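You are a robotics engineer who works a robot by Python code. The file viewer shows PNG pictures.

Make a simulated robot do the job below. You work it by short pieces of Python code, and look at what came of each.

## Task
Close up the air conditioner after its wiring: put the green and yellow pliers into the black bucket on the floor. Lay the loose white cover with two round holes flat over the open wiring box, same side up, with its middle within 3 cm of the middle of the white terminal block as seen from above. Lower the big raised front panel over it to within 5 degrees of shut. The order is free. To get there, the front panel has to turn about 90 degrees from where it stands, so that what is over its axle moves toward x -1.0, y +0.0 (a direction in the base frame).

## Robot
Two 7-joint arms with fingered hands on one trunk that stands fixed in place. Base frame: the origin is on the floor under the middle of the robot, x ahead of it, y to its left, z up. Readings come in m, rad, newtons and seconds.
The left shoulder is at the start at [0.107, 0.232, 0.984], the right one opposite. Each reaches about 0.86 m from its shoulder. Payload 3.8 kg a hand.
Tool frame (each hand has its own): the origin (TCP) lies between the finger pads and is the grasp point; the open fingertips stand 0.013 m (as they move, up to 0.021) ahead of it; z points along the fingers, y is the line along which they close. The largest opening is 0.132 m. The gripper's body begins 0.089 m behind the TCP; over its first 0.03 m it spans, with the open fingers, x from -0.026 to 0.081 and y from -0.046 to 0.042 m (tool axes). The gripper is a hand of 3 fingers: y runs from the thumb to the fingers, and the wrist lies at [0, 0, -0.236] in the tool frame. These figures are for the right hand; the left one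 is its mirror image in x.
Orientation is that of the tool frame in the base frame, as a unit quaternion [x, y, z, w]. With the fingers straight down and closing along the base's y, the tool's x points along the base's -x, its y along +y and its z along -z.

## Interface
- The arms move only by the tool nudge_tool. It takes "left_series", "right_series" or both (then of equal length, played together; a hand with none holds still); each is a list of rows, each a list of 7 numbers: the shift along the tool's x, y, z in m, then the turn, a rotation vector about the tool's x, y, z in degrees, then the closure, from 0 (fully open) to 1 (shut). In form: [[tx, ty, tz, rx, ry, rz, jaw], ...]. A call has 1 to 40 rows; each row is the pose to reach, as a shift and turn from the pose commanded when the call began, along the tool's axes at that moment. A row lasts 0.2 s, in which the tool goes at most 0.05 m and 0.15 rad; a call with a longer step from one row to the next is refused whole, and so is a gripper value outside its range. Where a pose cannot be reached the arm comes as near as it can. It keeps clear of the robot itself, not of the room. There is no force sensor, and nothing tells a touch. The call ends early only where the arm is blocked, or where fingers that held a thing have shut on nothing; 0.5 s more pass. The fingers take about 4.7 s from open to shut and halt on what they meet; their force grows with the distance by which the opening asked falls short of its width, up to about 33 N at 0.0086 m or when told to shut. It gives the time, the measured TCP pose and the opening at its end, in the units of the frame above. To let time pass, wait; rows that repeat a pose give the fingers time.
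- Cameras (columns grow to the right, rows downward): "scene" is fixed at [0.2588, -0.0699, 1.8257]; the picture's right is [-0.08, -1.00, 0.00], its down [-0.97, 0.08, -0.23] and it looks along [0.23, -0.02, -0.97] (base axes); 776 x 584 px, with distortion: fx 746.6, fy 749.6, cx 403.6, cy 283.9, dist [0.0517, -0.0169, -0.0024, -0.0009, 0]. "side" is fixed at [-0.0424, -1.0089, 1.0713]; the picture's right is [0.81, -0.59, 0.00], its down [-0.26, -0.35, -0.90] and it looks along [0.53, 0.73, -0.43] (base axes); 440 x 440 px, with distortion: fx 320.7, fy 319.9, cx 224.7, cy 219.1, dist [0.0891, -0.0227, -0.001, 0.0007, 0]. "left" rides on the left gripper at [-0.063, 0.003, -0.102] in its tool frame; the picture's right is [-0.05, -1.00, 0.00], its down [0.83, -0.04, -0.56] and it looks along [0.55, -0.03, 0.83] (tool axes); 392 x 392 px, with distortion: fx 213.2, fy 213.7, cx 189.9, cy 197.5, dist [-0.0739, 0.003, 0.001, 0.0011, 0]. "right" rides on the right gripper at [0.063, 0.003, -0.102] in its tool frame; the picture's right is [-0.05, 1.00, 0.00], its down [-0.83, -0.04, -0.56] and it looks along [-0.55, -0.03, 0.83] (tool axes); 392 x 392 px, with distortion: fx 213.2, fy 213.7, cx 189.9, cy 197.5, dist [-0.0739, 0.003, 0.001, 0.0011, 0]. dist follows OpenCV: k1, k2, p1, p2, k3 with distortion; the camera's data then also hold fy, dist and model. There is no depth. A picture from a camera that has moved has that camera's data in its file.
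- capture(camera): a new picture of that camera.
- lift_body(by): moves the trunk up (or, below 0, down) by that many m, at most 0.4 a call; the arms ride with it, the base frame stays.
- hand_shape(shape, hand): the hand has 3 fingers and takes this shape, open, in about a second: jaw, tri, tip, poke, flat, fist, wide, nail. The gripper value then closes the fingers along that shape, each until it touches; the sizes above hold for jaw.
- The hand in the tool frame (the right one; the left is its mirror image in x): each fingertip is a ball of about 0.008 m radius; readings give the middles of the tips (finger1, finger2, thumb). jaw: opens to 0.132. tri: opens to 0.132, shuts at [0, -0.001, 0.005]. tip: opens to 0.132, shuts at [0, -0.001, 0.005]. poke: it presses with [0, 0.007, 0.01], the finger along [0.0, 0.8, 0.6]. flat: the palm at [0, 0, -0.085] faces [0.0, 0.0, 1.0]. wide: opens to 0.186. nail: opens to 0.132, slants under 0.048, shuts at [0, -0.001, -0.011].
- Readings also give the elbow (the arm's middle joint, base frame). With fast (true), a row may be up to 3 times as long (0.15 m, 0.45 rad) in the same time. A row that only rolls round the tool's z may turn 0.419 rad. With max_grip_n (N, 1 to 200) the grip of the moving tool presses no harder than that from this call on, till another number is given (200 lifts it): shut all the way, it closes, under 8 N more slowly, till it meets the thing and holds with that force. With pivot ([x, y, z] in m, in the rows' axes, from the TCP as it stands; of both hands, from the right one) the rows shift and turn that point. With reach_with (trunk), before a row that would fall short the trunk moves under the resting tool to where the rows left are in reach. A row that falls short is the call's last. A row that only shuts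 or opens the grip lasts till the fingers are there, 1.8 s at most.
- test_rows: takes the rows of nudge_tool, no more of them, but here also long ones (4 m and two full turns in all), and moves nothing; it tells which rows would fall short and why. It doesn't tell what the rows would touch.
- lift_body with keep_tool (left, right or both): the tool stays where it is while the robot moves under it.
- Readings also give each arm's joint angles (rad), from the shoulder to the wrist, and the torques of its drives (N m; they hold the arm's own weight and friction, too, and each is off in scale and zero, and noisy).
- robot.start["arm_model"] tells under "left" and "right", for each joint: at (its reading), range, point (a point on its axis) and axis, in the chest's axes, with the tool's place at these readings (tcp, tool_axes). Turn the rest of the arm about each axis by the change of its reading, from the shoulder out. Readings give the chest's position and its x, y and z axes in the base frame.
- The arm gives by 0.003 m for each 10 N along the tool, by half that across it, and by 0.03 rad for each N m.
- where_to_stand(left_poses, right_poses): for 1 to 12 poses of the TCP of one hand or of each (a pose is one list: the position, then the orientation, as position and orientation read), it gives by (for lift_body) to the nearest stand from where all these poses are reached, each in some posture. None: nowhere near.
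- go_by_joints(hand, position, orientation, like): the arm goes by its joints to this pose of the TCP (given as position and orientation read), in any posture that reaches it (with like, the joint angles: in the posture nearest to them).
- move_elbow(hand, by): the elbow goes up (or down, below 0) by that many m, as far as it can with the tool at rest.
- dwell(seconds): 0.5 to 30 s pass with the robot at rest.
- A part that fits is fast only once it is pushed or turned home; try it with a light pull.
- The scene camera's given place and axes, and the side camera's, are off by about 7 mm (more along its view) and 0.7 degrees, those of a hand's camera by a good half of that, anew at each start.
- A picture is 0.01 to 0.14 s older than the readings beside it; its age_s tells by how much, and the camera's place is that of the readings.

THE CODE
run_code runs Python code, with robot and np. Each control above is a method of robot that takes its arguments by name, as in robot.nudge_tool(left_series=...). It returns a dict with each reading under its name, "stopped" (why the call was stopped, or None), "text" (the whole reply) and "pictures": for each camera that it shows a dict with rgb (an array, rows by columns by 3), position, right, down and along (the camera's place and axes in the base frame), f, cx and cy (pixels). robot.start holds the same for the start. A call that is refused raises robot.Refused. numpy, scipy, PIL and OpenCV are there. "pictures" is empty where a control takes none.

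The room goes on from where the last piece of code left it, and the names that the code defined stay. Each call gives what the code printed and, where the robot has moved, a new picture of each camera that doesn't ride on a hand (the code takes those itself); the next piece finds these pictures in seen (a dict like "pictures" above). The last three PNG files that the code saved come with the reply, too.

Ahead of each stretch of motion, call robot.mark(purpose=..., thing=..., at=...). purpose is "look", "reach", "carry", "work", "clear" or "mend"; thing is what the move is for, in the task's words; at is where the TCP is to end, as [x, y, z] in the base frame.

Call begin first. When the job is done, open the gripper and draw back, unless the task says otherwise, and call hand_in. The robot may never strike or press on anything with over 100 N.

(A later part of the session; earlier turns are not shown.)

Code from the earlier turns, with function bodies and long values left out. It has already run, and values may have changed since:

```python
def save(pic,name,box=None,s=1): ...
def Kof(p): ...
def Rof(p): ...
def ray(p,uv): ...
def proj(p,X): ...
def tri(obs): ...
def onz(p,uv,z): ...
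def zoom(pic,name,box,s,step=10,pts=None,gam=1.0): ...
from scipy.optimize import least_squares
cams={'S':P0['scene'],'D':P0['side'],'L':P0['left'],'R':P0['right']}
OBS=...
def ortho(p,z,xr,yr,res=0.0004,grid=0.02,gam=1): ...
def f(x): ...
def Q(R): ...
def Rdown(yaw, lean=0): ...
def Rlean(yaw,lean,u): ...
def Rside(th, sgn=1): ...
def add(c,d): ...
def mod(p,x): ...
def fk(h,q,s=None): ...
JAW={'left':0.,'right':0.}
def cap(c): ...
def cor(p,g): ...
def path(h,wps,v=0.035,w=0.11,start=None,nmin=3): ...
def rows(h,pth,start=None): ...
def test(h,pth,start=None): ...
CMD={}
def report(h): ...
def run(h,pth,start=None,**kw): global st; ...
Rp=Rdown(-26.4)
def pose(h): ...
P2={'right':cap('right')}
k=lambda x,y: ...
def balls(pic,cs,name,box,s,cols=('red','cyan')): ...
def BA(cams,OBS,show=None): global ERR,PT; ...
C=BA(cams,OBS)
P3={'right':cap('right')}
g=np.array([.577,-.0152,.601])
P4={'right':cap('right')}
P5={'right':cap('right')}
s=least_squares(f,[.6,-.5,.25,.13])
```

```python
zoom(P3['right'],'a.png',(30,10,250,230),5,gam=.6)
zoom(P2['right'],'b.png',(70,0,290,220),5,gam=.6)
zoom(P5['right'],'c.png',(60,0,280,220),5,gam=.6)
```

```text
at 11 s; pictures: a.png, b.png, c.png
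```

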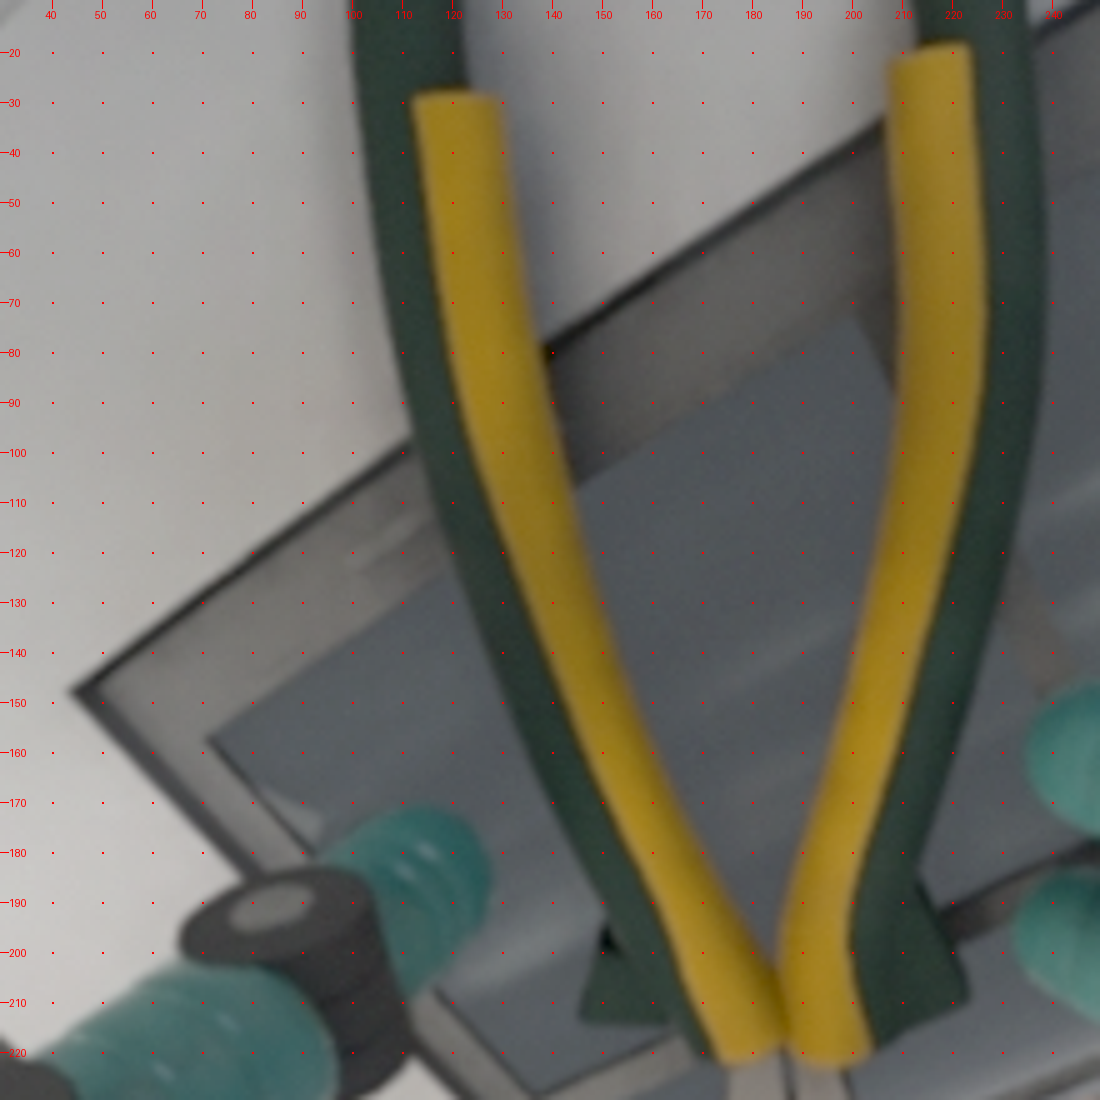

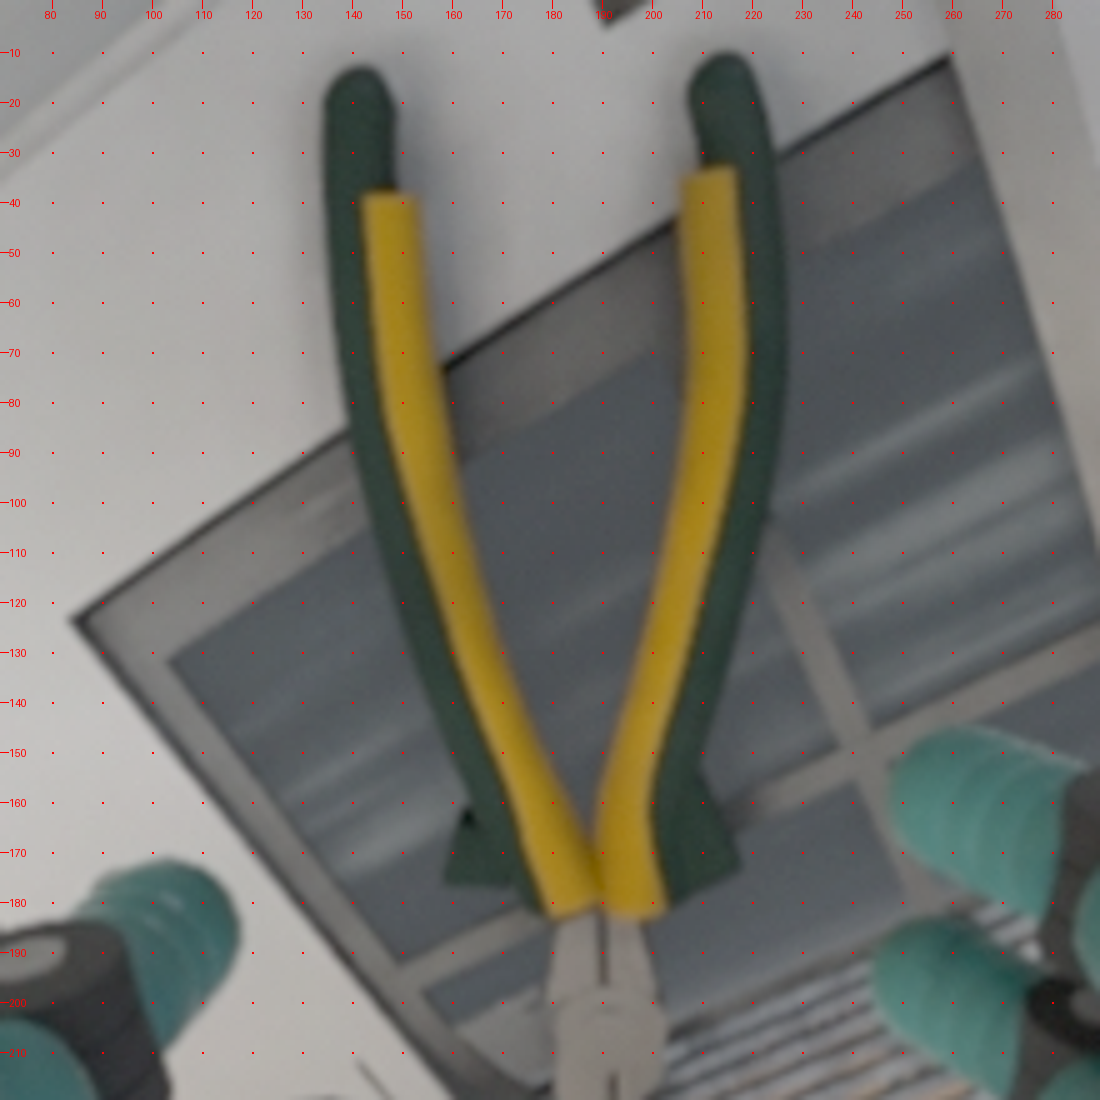

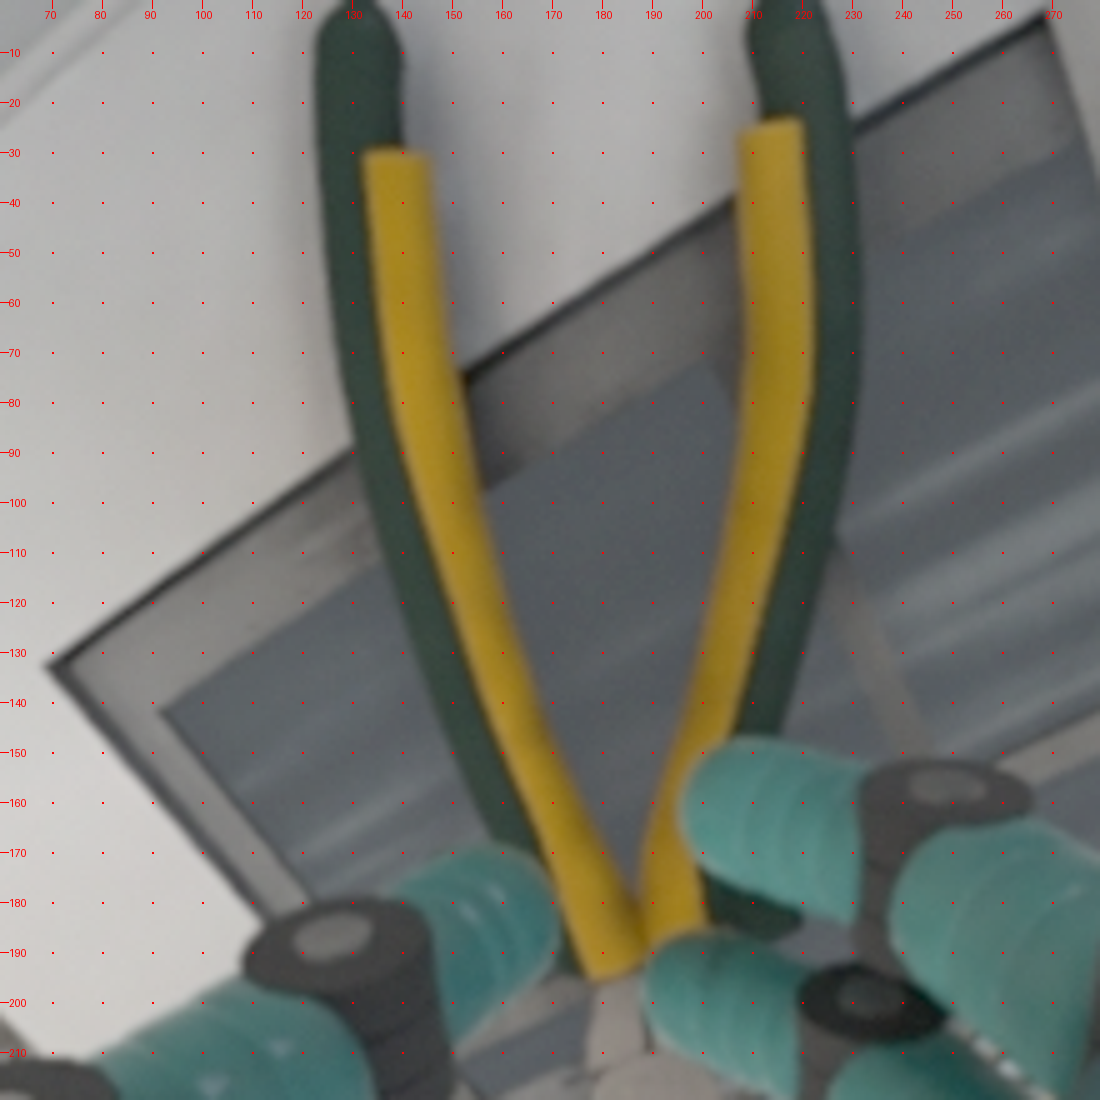

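```python
cams['R3']=P3['right'];cams['R5']=P5['right']
add('R2',{'filt_nr':(83.3,123.6),'fr_in':(103,131.7),'ya':(142,38.3),'yb':(216.6,32.7),'gr':(158,175.8),'gl':(217.6,173.3),'yc':(179,183),'yd':(202.8,181.7),'c1':(149.3,192.8),'c2':(153.3,197.3),'waist':(209,152.5)})
add('R3',{'filt_nr':(42.7,147.6),'fr_in':(70.5,157.2),'ya':(112,28.2),'yb':(223.5,18),'gr':(145.3,213.3),'gl':(223.6,209.5),'yc':(174,222),'yd':(204,220.6),'c1':(136.3,228.7),'waist':(212.7,183.5),'pl_tip':k(515,737),'box_fl':k(504,829),'wb_fl':k(374,793),'wb_fr':k(336,808),'wb_nr':k(281,765),'wb_nl':k(322,748),'wtab':k(282,799)})
add('R5',{'filt_nr':(68,132.7),'fr_in':(91.3,141.6),'box_fl':k(503,759),'wb_fl':k(389,728),'wb_fr':k(354,744),'wb_nr':k(306,700),'wb_nl':k(342,684)})
add('S',{'gr':(376.8,266.2),'gl':(349.7,255)})
C=BA(cams,OBS,show=['R3','R2'])
ortho(C['R5'],0.594,(0.47,0.67),(-0.1,0.1),res=0.0002,grid=0.01,gam=.7).save('a.png')
```

```text
S [-0.0073 -0.0021  0.0014] [-0.3   0.23  0.03]
D [-0.0005  0.0016  0.0033] [-0.04  0.45 -0.43]
L [ 0.0007 -0.0031 -0.0003] [-0.01 -0.27  0.18]
R [0.0054 0.0027 0.004 ] [-0.03  0.29 -0.09]
box_nl [ 0.4993 -0.1266  0.5893] 0.5
filt_nr [ 0.5214 -0.0762  0.5895] 0.5
pl_y1 [0.5191 0.0335 0.5987] 1.2
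pl_y2 [ 0.5025 -0.0011  0.5972] 0.6
pl_tip [ 0.6504 -0.0522  0.5967] 1.0
pl_neck [ 0.6021 -0.026   0.5987] 0.6
box_fl [ 0.7034 -0.0865  0.5898] 1.2
wb_nl [ 0.6393 -0.1208  0.5837] 0.9
wb_nr [ 0.6405 -0.1412  0.582 ] 0.8
wb_fl [ 0.6693 -0.1208  0.5838] 0.8
wb_fr [ 0.6704 -0.1405  0.5831] 0.5
wtab [ 0.6573 -0.1551  0.5832] 0.4
ribx [0.601  0.0224 0.5918] 0.0
fr_in [ 0.5341 -0.068   0.5872] 0.6
rib_e [ 0.6011 -0.0681  0.5899] 0.6
ya [ 0.5013 -0.0036  0.6007] 0.1
yb [0.52   0.0366 0.5967] 0.4
gr [ 0.5848 -0.0475  0.597 ] 0.2
gl [ 0.6077 -0.0034  0.5954] 0.3
yc [ 0.5993 -0.0353  0.5975] 0.4
yd [ 0.6069 -0.0173  0.5989] 0.2
c1 [ 0.6017 -0.0711  0.5821] 0.2
waist [ 0.5893 -0.002   0.5917] 0.2
at 11 s; pictures: a.png
```

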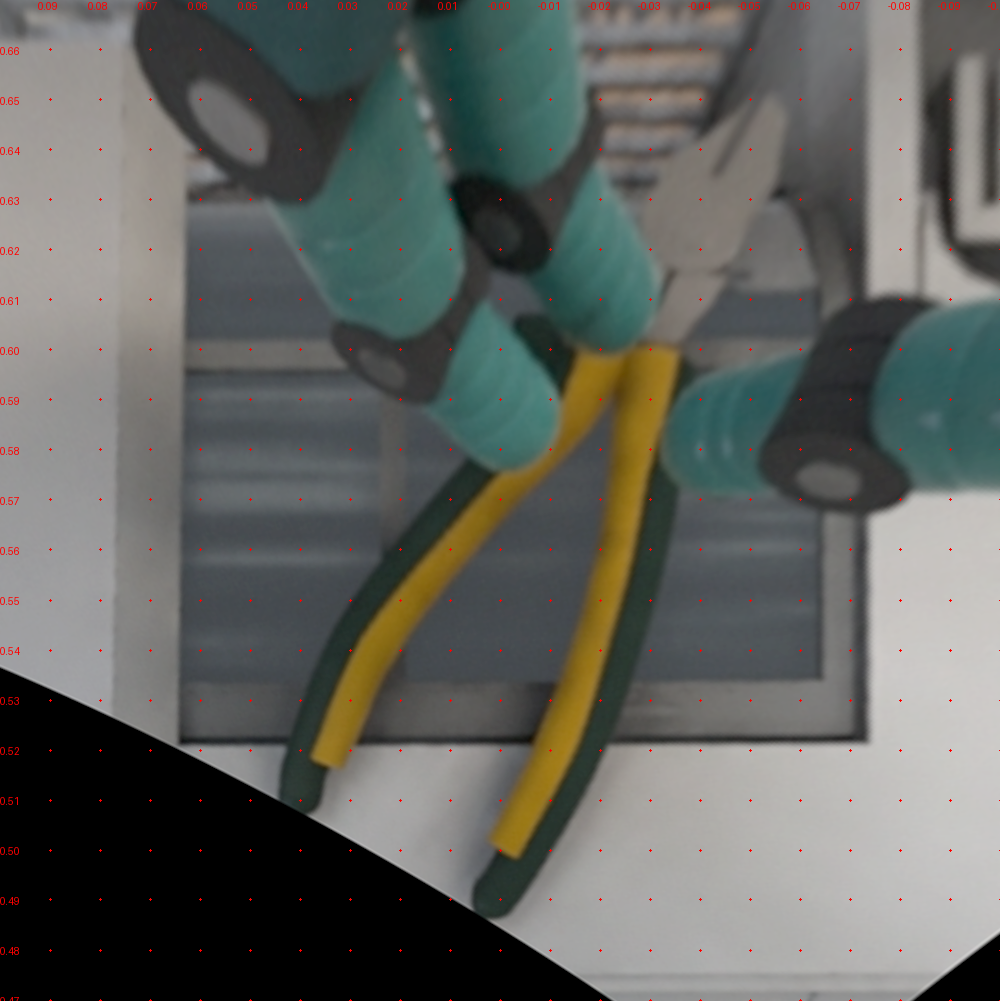

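```python
robot.mark(purpose='mend',thing='green and yellow pliers',at=[.578,-.0165,.595])
st=robot.hand_shape(shape='nail',hand='right');JAW['right']=0.;CMD.pop('right');report('right')
g=np.array([.578,-.0165,.62])
run('right',[(g,Rp,.1),(g,Rp,.4),(g,Rp,.65)])
P6={'right':cap('right')}
save(P6['right'],'a.png',None,2.7)
```

```text
t 12.0 stopped None right [ 0.575  -0.0154  0.632 ] open 0.1238 chest [0.1291, 0.0003, 0.7227]
 tips [[0.5952, 0.0507, 0.6247], [0.6159, 0.041, 0.6249], [0.5433, -0.0779, 0.6258]] [[0.0115, 0.0681, 0.0074], [-0.0113, 0.0687, 0.0072], [0.0003, -0.0701, 0.0061]]
 q [2.717, 0.871, -1.478, 1.599, 1.927, -1.632, 0.201] tau [15.42, 2.36, 6.04, -2.62, 0.15, 0.08, -0.17] elbow [0.4722, -0.2942, 0.8371]
t 14.9 stopped None right [ 0.5779 -0.018   0.62  ] open 0.0473 chest [0.1291, 0.0003, 0.7227]
 err [-0.0001 -0.0015  0.    ] [ 0.14  0.09 -0.2 ]
 tips [[0.5801, 0.0147, 0.6315], [0.6021, 0.0042, 0.6314], [0.5637, -0.047, 0.6316]] [[0.0127, 0.0302, -0.0114], [-0.0117, 0.0307, -0.0114], [-0.0003, -0.0323, -0.0116]]
 q [2.697, 0.873, -1.482, 1.606, 1.908, -1.616, 0.201] tau [15.54, 2.42, 6.1, -2.54, 0.15, 0.07, -0.16] elbow [0.4766, -0.2978, 0.8311]
["right joints allow a turn about the tool's z of: [2.793, -3.142]"]
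at 15 s; pictures: scene, side, a.png
```

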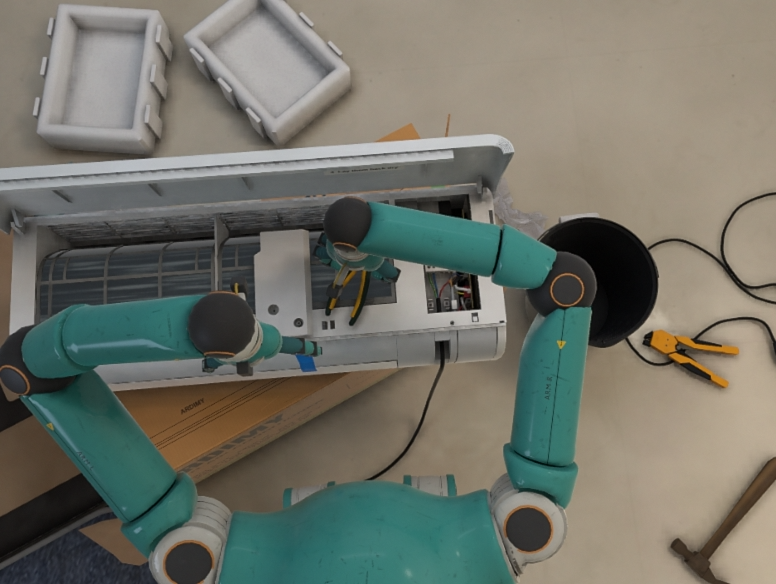

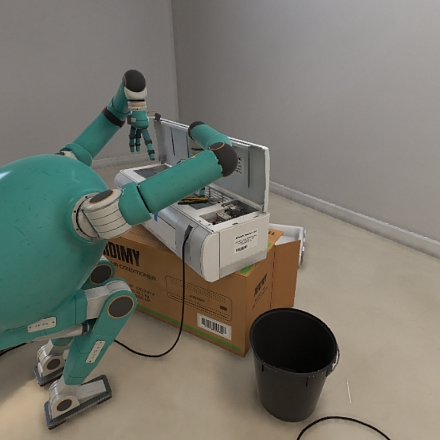

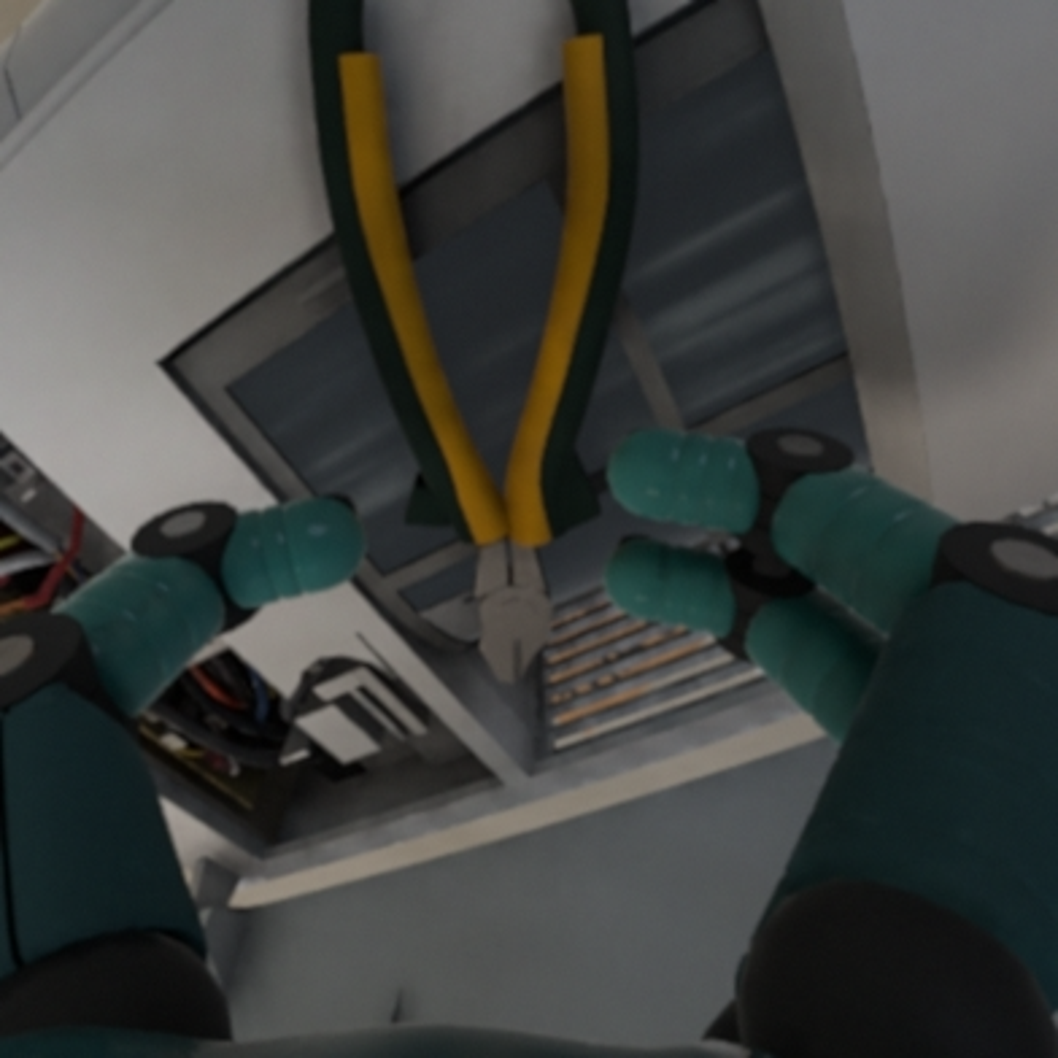

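```python
robot.mark(purpose='mend',thing='green and yellow pliers',at=[.5754,-.014,.584])
run('right',path('right',[([.5754,-.014,.604],Rp,.65),([.5754,-.014,.5835],Rp,.65)],v=.012))
P6={'right':cap('right')}
save(P6['right'],'a.png',None,2.7)
```

```text
t 16.4 stopped None right [ 0.5759 -0.0139  0.5827] open 0.0446 chest [0.1291, 0.0003, 0.7227]
 err [ 0.0005  0.0001 -0.0008] [-0.03 -0.11  0.38]
 tips [[0.5792, 0.0195, 0.5937], [0.6005, 0.0081, 0.5941], [0.5625, -0.0426, 0.5951]] [[0.0117, 0.0315, -0.011], [-0.0125, 0.0306, -0.0114], [-0.0006, -0.0317, -0.0124]]
 q [2.635, 0.862, -1.496, 1.648, 1.854, -1.56, 0.223] tau [14.71, 2.54, 6.05, -1.94, 0.12, 0.16, -0.18] elbow [0.4812, -0.2952, 0.8159]
["right joints allow a turn about the tool's z of: [2.793, -3.142]"]
at 16 s; pictures: scene, side, a.png
```

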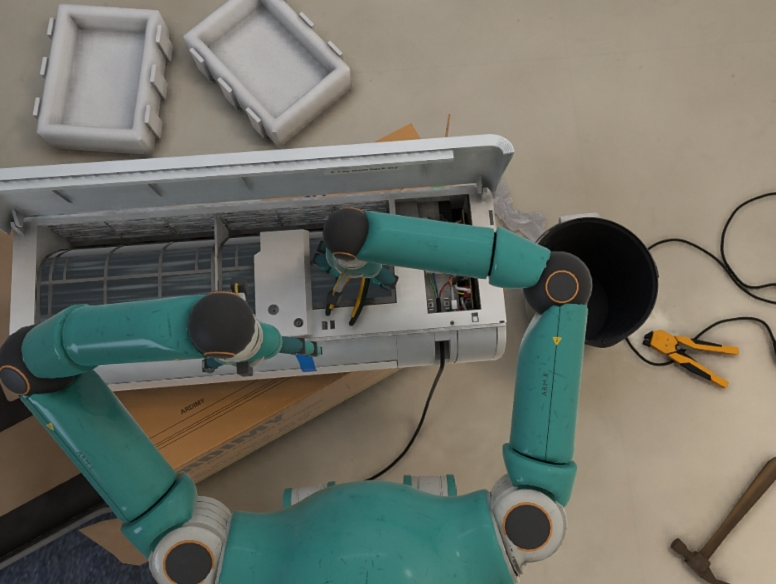

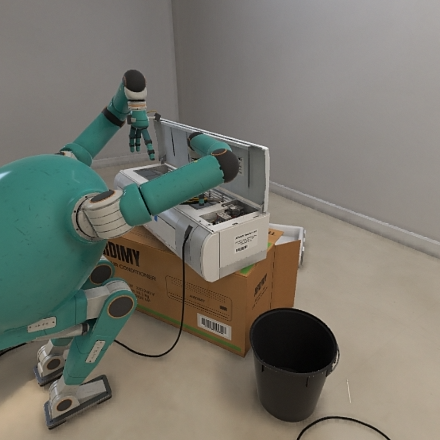

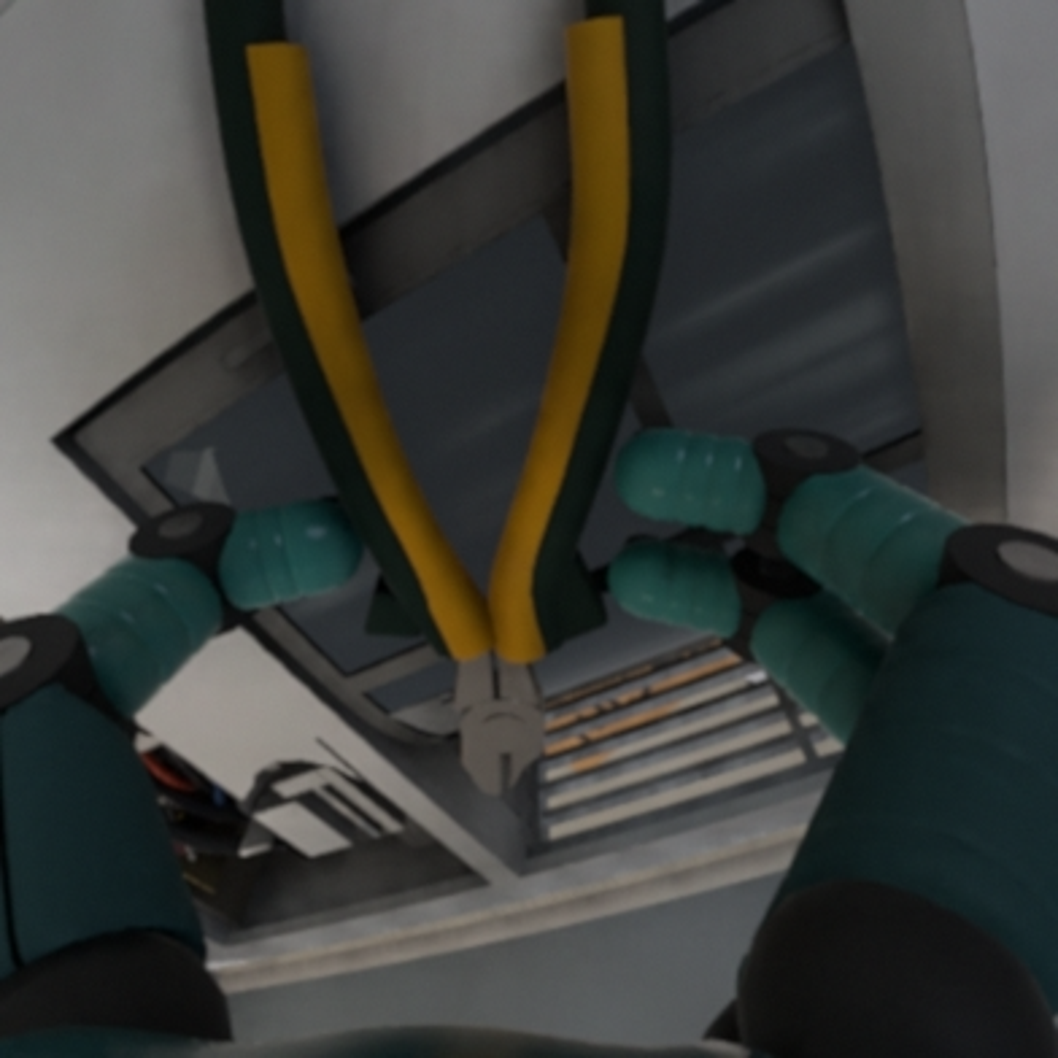

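```python
g=CMD['right'][0]
run('right',[(g,Rp,1.)],start=CMD['right'],max_grip_n=14)
save(cap('right'),'a.png',None,2.)
robot.mark(purpose='carry',thing='green and yellow pliers',at=[.61,-.505,.05])
run('right',[(g+[0,0,z],Rp,1.) for z in[.005,.013,.021,.03,.04]],start=CMD['right'])
P7={'right':cap('right')}
save(P7['right'],'b.png',None,2.)
```

```text
t 18.3 stopped None right [ 0.5758 -0.0142  0.5823] open 0.0363 chest [0.1291, 0.0003, 0.7227]
 err [ 0.0004 -0.0002 -0.0012] [0.14 0.09 0.52]
 tips [[0.5782, 0.017, 0.5937], [0.5961, 0.0001, 0.5934], [0.5645, -0.0383, 0.5939]] [[0.0115, 0.0291, -0.0113], [-0.012, 0.0217, -0.0111], [-0.0003, -0.0266, -0.0116]]
 q [2.635, 0.864, -1.496, 1.648, 1.854, -1.56, 0.222] tau [15.26, 2.64, 6.08, -2.18, 0.3, 0.11, -0.18] elbow [0.4793, -0.2958, 0.8135]
["right joints allow a turn about the tool's z of: [2.793, -3.142]"]
t 19.7 stopped None right [ 0.5752 -0.0136  0.6237] open 0.0356 chest [0.1292, 0.0003, 0.723]
 err [-0.0002  0.0004  0.0002] [0.   0.   0.38]
 tips [[0.5776, 0.0176, 0.635], [0.5955, 0.0006, 0.6348], [0.5638, -0.0376, 0.6353]] [[0.0115, 0.0291, -0.0113], [-0.012, 0.0217, -0.0111], [-0.0003, -0.0266, -0.0116]]
 q [2.704, 0.864, -1.482, 1.602, 1.913, -1.618, 0.199] tau [16.73, 2.29, 6.78, -3.01, 0.23, -0.01, -0.22] elbow [0.4754, -0.2974, 0.8332]
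["right joints allow a turn about the tool's z of: [2.793, -3.142]"]
at 20 s; pictures: scene, side, a.png, b.png
```

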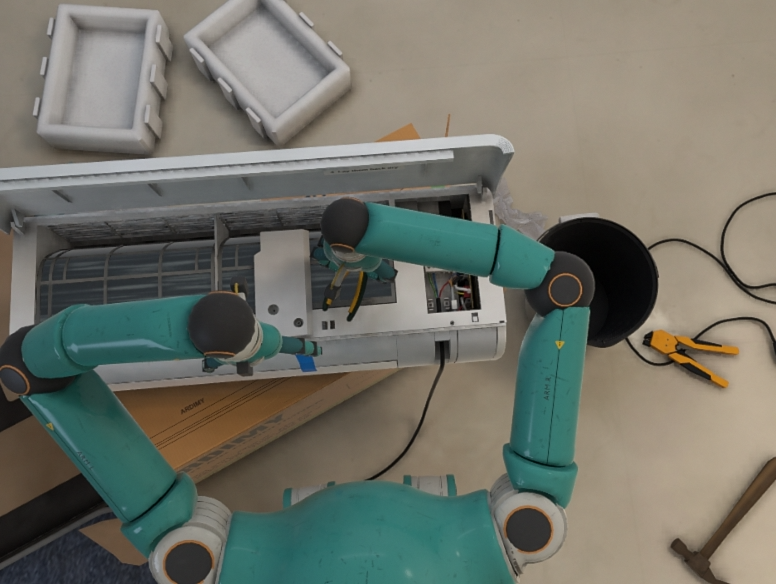

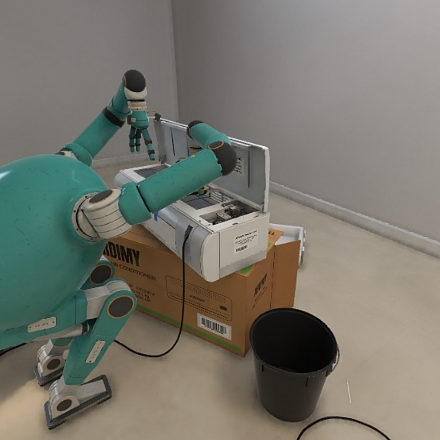

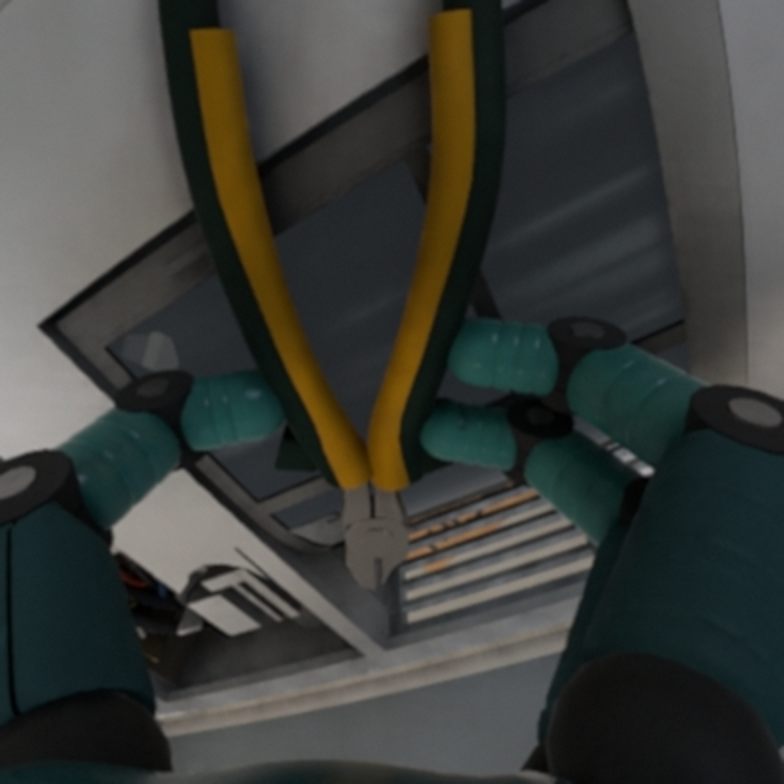

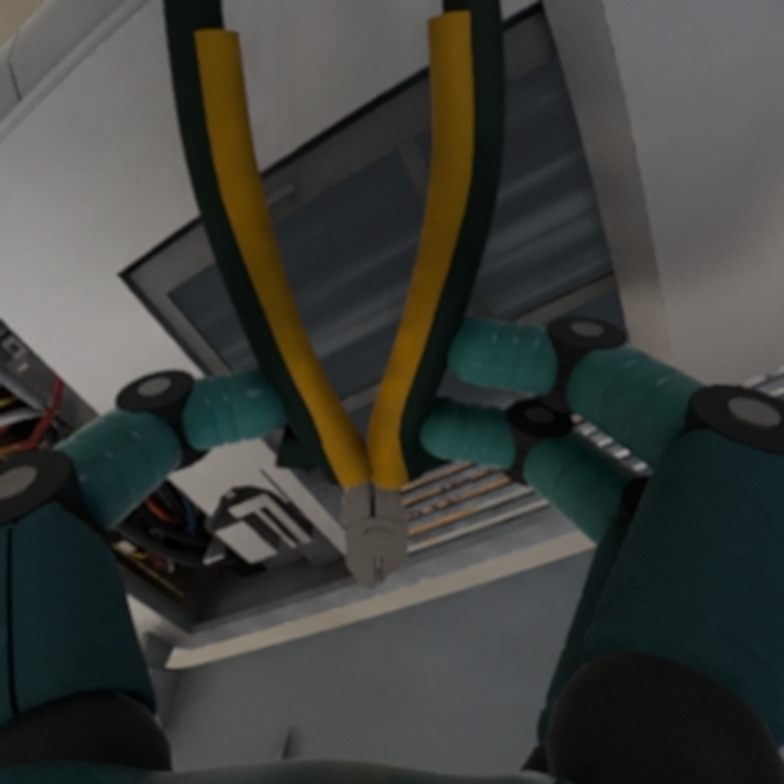

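```python
B=np.array([.61,-.505]);u=np.array([np.cos(np.radians(-30)),np.sin(np.radians(-30))])
pth=path('right',[([.572,-.1,.655],Rp,1.),([.575,-.30,.66],Rp,1.),([.59,-.43,.625],Rp,1.),([.607,-.498,.5],Rp,1.),([.61,-.505,.33],Rlean(-26.4,3,u),1.)],v=.033,start=CMD['right'])
run('right',pth,start=CMD['right'])
P8={'right':cap('right')}
zoom(P8['right'],'a.png',(0,0,392,392),2.6,step=20,gam=.5)
```

```text
t 25.5 stopped None right [ 0.6136 -0.5063  0.3299] open 0.0349 chest [0.1292, 0.0002, 0.7225]
 err [ 0.0036 -0.0013 -0.0001] [-0.21 -0.18  0.16]
 tips [[0.6144, -0.4757, 0.3402], [0.6334, -0.4918, 0.3415], [0.6015, -0.5299, 0.3416]] [[0.0122, 0.0277, -0.0112], [-0.012, 0.0217, -0.0111], [-0.0003, -0.0266, -0.0116]]
 q [2.023, 1.592, -1.752, 1.346, 1.782, -0.953, -0.935] tau [10.08, 7.03, 5.58, -2.6, 0.2, -0.01, -0.21] elbow [0.3454, -0.5077, 0.7227]
["right joints allow a turn about the tool's z of: [4.014, -1.92]"]
at 25 s; pictures: scene, side, a.png
```

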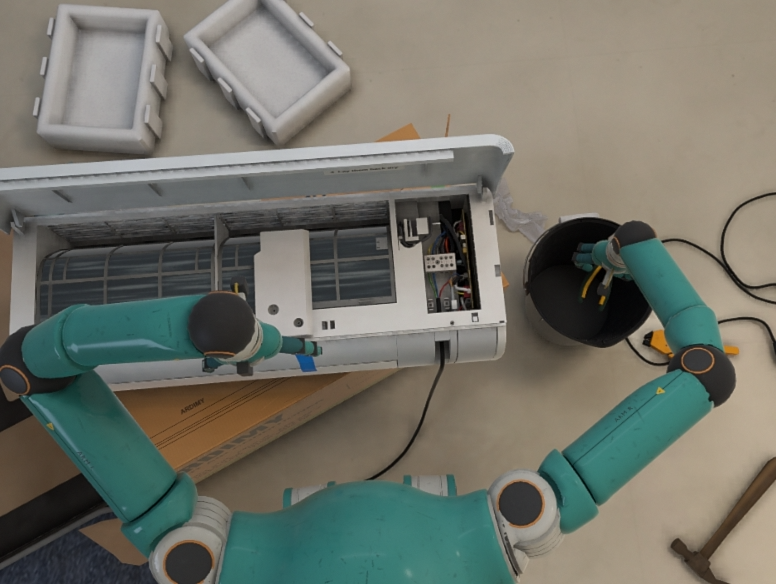

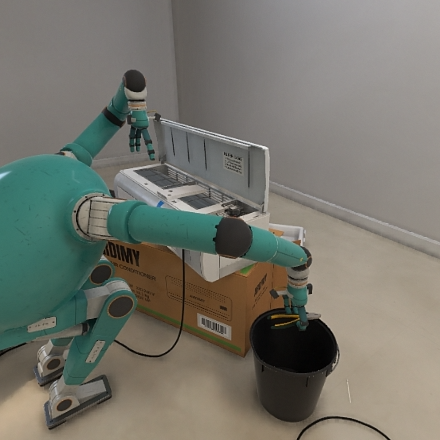

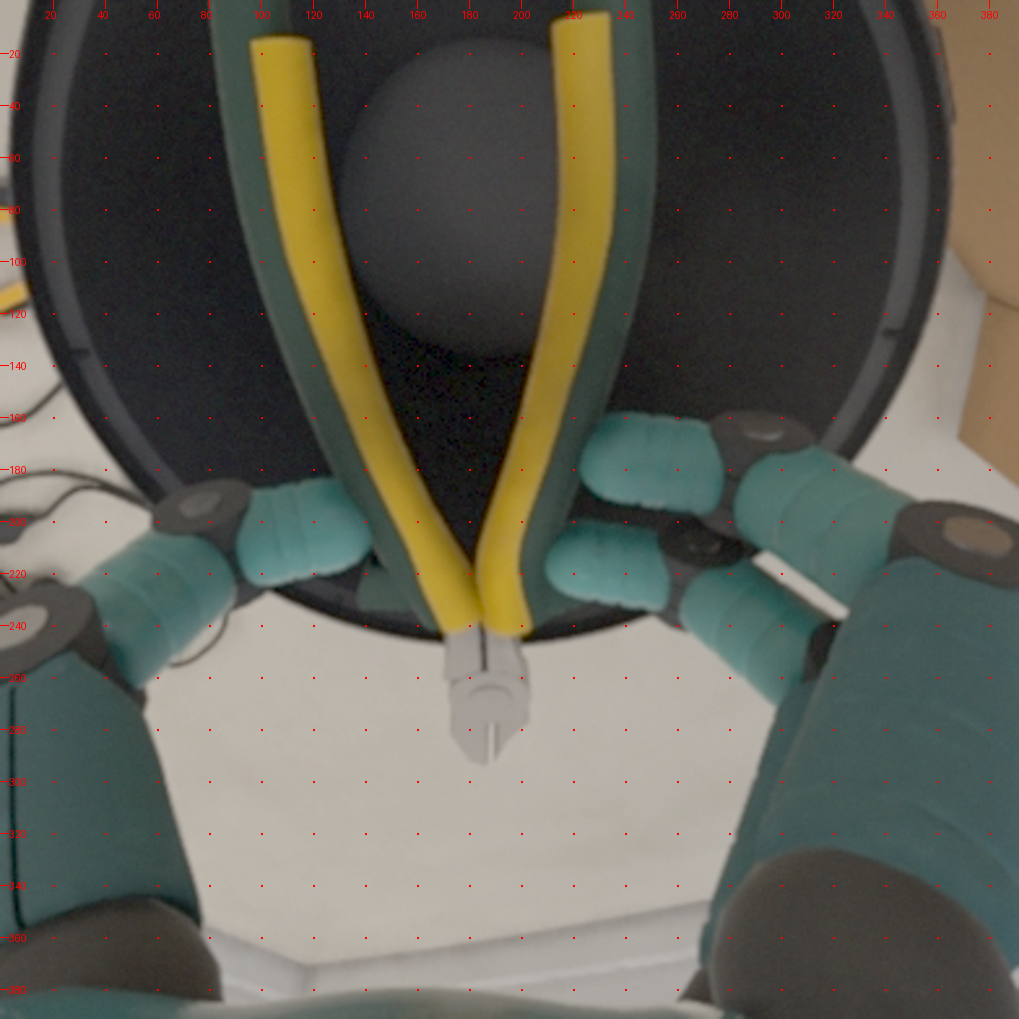

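```python
P8['scene']=seen['scene'];P8['side']=seen['side']
c=cor(P8['right'],'R')
def circ(pts):
    pts=np.array(pts)[:,:2];s=least_squares(lambda x:np.linalg.norm(pts-x[:2],axis=1)-x[2],[.6,-.5,.1]);return s.x.round(4),s.fun.round(4)
print(circ([onz(c,uv,.008) for uv in [(187,14),(131,70),(187,136),(145,113),(150,29),(210,19)]]))
print(circ([onz(c,uv,.266) for uv in [(4,60),(365,60),(187,247),(57,192),(325,180),(20,135),(352,130)]]))
for lean,z in [(10,.07),(12,.065),(14,.06)]:
    pth=path('right',[([.612,-.506,.2],Rlean(-26.4,lean*.5,u),1.),([.614,-.507,z],Rlean(-26.4,lean,u),1.)],v=.03)
    print(lean,z,len(pth));test('right',pth)
```

```text
(array([ 0.6082, -0.5029,  0.0996]), array([-0.0003,  0.001 ,  0.0007, -0.0015,  0.0003, -0.0003]))
(array([ 0.6073, -0.5028,  0.1342]), array([ 0.0002, -0.    , -0.0004,  0.0005,  0.0008, -0.0005, -0.0006]))
10 0.07 11
every row is in reach
right fingertips at the last pose, as now bent (base frame): [[0.613, -0.475, 0.08], [0.632, -0.491, 0.084], [0.6, -0.529, 0.083]]
12 0.065 11
every row is in reach
right fingertips at the last pose, as now bent (base frame): [[0.613, -0.475, 0.074], [0.632, -0.491, 0.079], [0.599, -0.529, 0.078]]
14 0.06 11
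every row is in reach
right fingertips at the last pose, as now bent (base frame): [[0.613, -0.475, 0.069], [0.631, -0.49, 0.074], [0.599, -0.529, 0.073]]
at 25 s; pictures: scene, side
```

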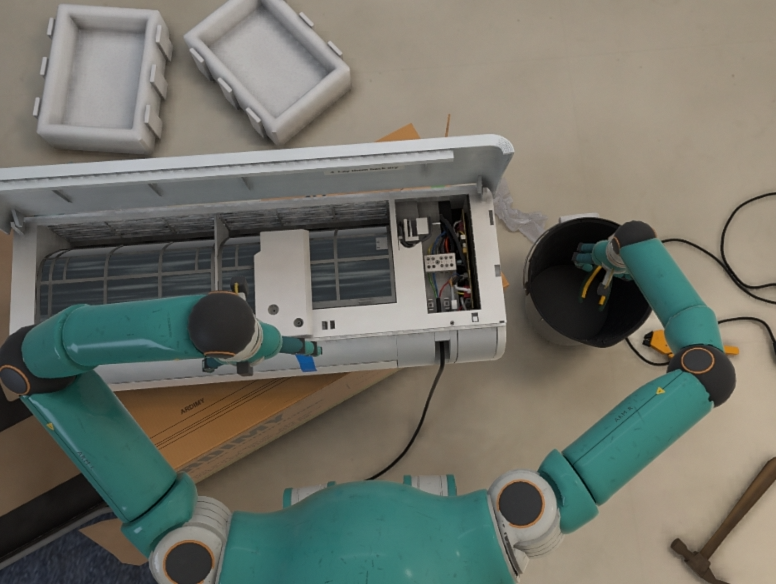

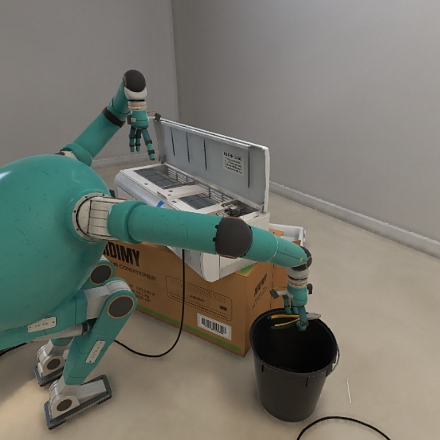

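```python
robot.mark(purpose='carry',thing='green and yellow pliers',at=[.614,-.5065,.055])
pth=path('right',[([.612,-.505,.2],Rlean(-26.4,7,u),1.),([.614,-.5065,.055],Rlean(-26.4,13,u),1.)],v=.03)
r=robot.test_rows(right_series=rows('right',pth));print(r['text'])
if r['text'].startswith('every row'):
    run('right',pth)
zoom(cap('right'),'a.png',(0,0,392,392),2.,step=40,gam=.6)
```

```text
right hand would fall short: row 12 (row 12: the arm is stretched; short by 0.004 m and 0.0 rad; no clear posture reaches the last pose from here; with reach_with the robot looks for a place from which the rows are in reach)
right fingertips at the last pose, as now bent (base frame): [[0.613, -0.474, 0.064], [0.631, -0.49, 0.069], [0.599, -0.529, 0.068]]
at 25 s; pictures: scene, side, a.png
```

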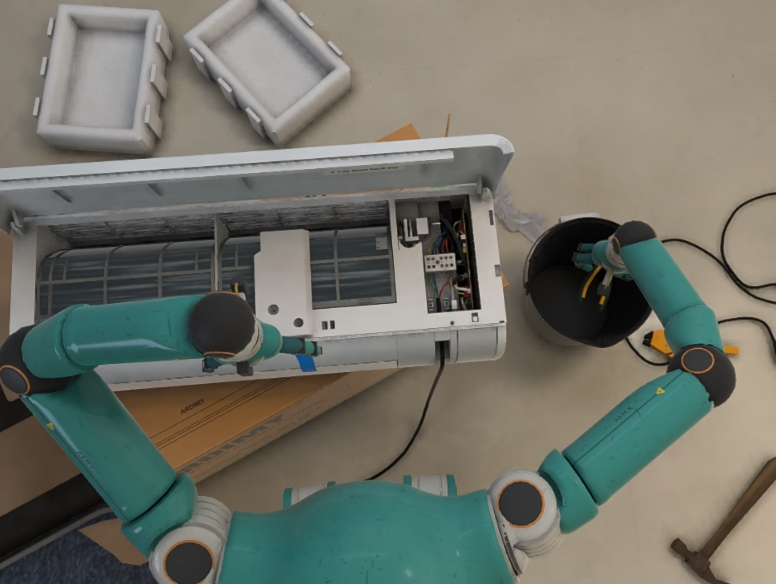

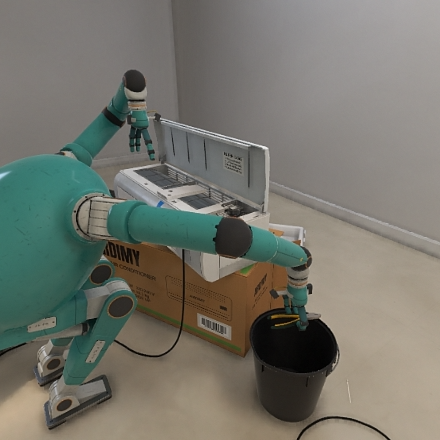

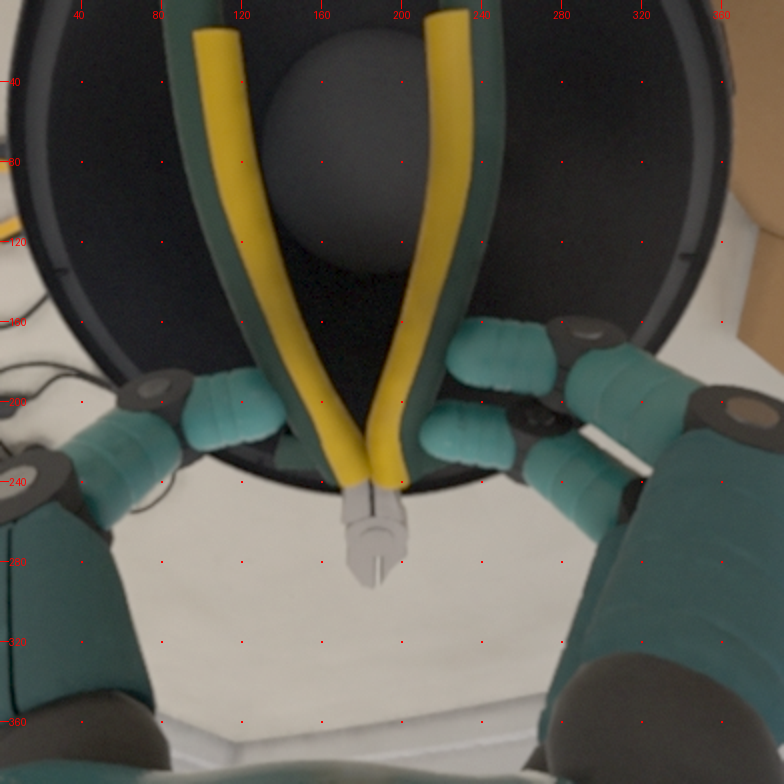

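```python
robot.mark(purpose='carry',thing='green and yellow pliers',at=[.613,-.506,.068])
pth=path('right',[([.612,-.505,.2],Rlean(-26.4,7,u),1.),([.613,-.506,.068],Rlean(-26.4,13,u),1.)],v=.03)
r=robot.test_rows(right_series=rows('right',pth));print(r['text'])
if r['text'].startswith('every row'):
    run('right',pth)
zoom(cap('right'),'a.png',(0,0,392,392),2.,step=40,gam=.6)
```

```text
every row is in reach
right fingertips at the last pose, as now bent (base frame): [[0.612, -0.474, 0.077], [0.63, -0.489, 0.082], [0.598, -0.528, 0.081]]
t 28.1 stopped None right [ 0.6106 -0.5057  0.0697] open 0.0349 chest [0.1291, 0.0003, 0.7229]
 err [-0.0024  0.0003  0.0017] [-0.06 -0.06  0.09]
 tips [[0.6101, -0.4744, 0.0774], [0.6286, -0.4902, 0.0829], [0.5968, -0.5283, 0.0815]] [[0.0122, 0.0277, -0.0112], [-0.012, 0.0217, -0.0111], [-0.0003, -0.0266, -0.0116]]
 q [1.492, 0.937, -1.618, 0.504, 1.969, -0.482, -1.248] tau [11.69, 10.51, 1.78, -3.82, 0.1, 0.32, -0.23] elbow [0.375, -0.4043, 0.5188]
["right joints allow a turn about the tool's z of: [4.538, -1.745]"]
at 28 s; pictures: scene, side, a.png
```

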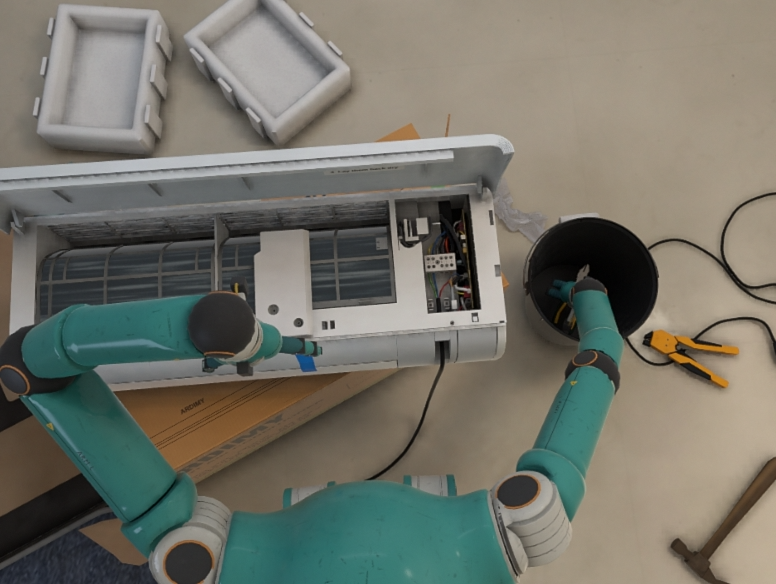

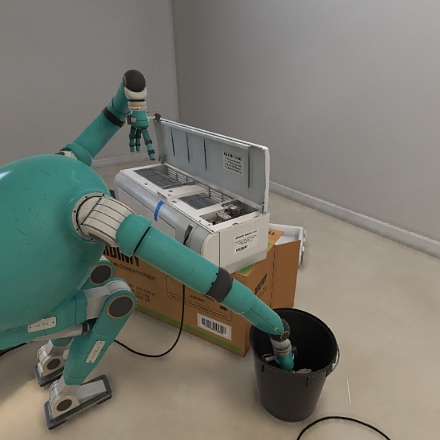

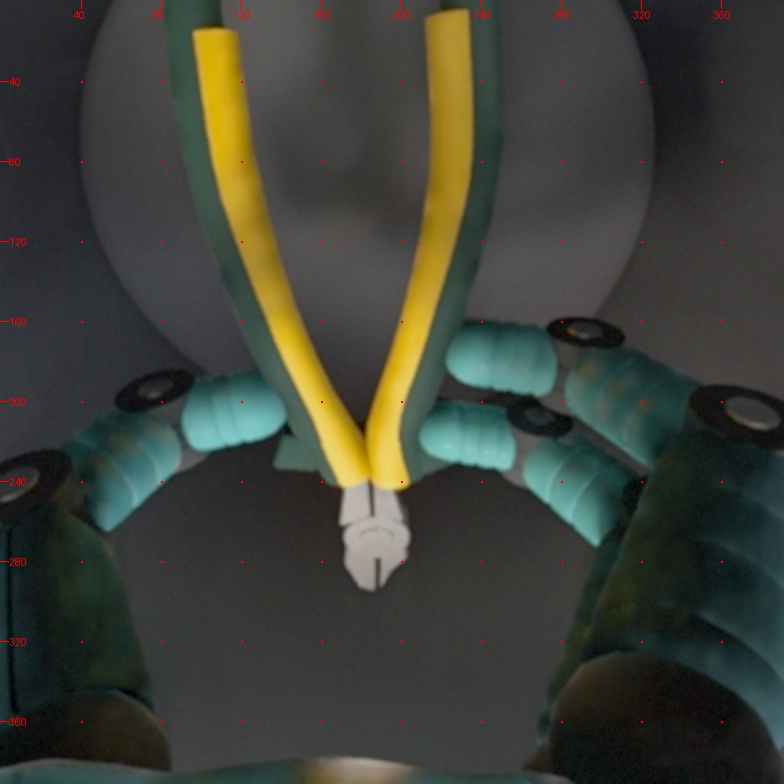

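```python
robot.mark(purpose='clear',thing='green and yellow pliers',at=[.605,-.503,.38])
p,R=pose('right')
run('right',[(p,R,.5)])
a=cap('right');zoom(a,'a.png',(0,0,392,392),2.,step=40,gam=.6)
run('right',path('right',[([.61,-.505,.2],Rlean(-26.4,8,u),.5),([.605,-.503,.38],Rlean(-26.4,8,u),.5)],v=.04))
zoom(cap('right'),'b.png',(0,0,392,392),2.,step=40,gam=.6)
```

```text
t 29.7 stopped None right [ 0.6118 -0.5044  0.0695] open 0.0659 chest [0.1291, 0.0003, 0.7229]
 err [ 0.0012  0.0013 -0.0002] [0. 0. 0.]
 tips [[0.6192, -0.4629, 0.0644], [0.6402, -0.4732, 0.0708], [0.5931, -0.5421, 0.0695]] [[0.0125, 0.0405, 0.0017], [-0.0117, 0.0406, 0.0008], [0.0001, -0.0421, 0.0006]]
 q [1.491, 0.932, -1.614, 0.496, 1.972, -0.483, -1.255] tau [10.61, 10.39, 1.5, -3.21, 0.1, 0.25, -0.17] elbow [0.3769, -0.4026, 0.5194]
["right joints allow a turn about the tool's z of: [4.538, -1.745]"]
t 32.3 stopped None right [ 0.6069 -0.5055  0.3792] open 0.066 chest [0.129, 0.0003, 0.723]
 err [ 0.0019 -0.0025 -0.0008] [-0.08  0.11  0.07]
 tips [[0.614, -0.4639, 0.3754], [0.6354, -0.4743, 0.3796], [0.5882, -0.5432, 0.379]] [[0.0125, 0.0405, 0.0017], [-0.0117, 0.0406, 0.0008], [0.0001, -0.0421, 0.0006]]
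 q [2.122, 1.724, -1.751, 1.541, 1.646, -0.979, -0.805] tau [8.65, 5.25, 5.53, -2.3, 0.15, 0.17, -0.21] elbow [0.314, -0.5243, 0.7484]
["right joints allow a turn about the tool's z of: [3.665, -2.094]"]
at 32 s; pictures: scene, side, a.png, b.png
```

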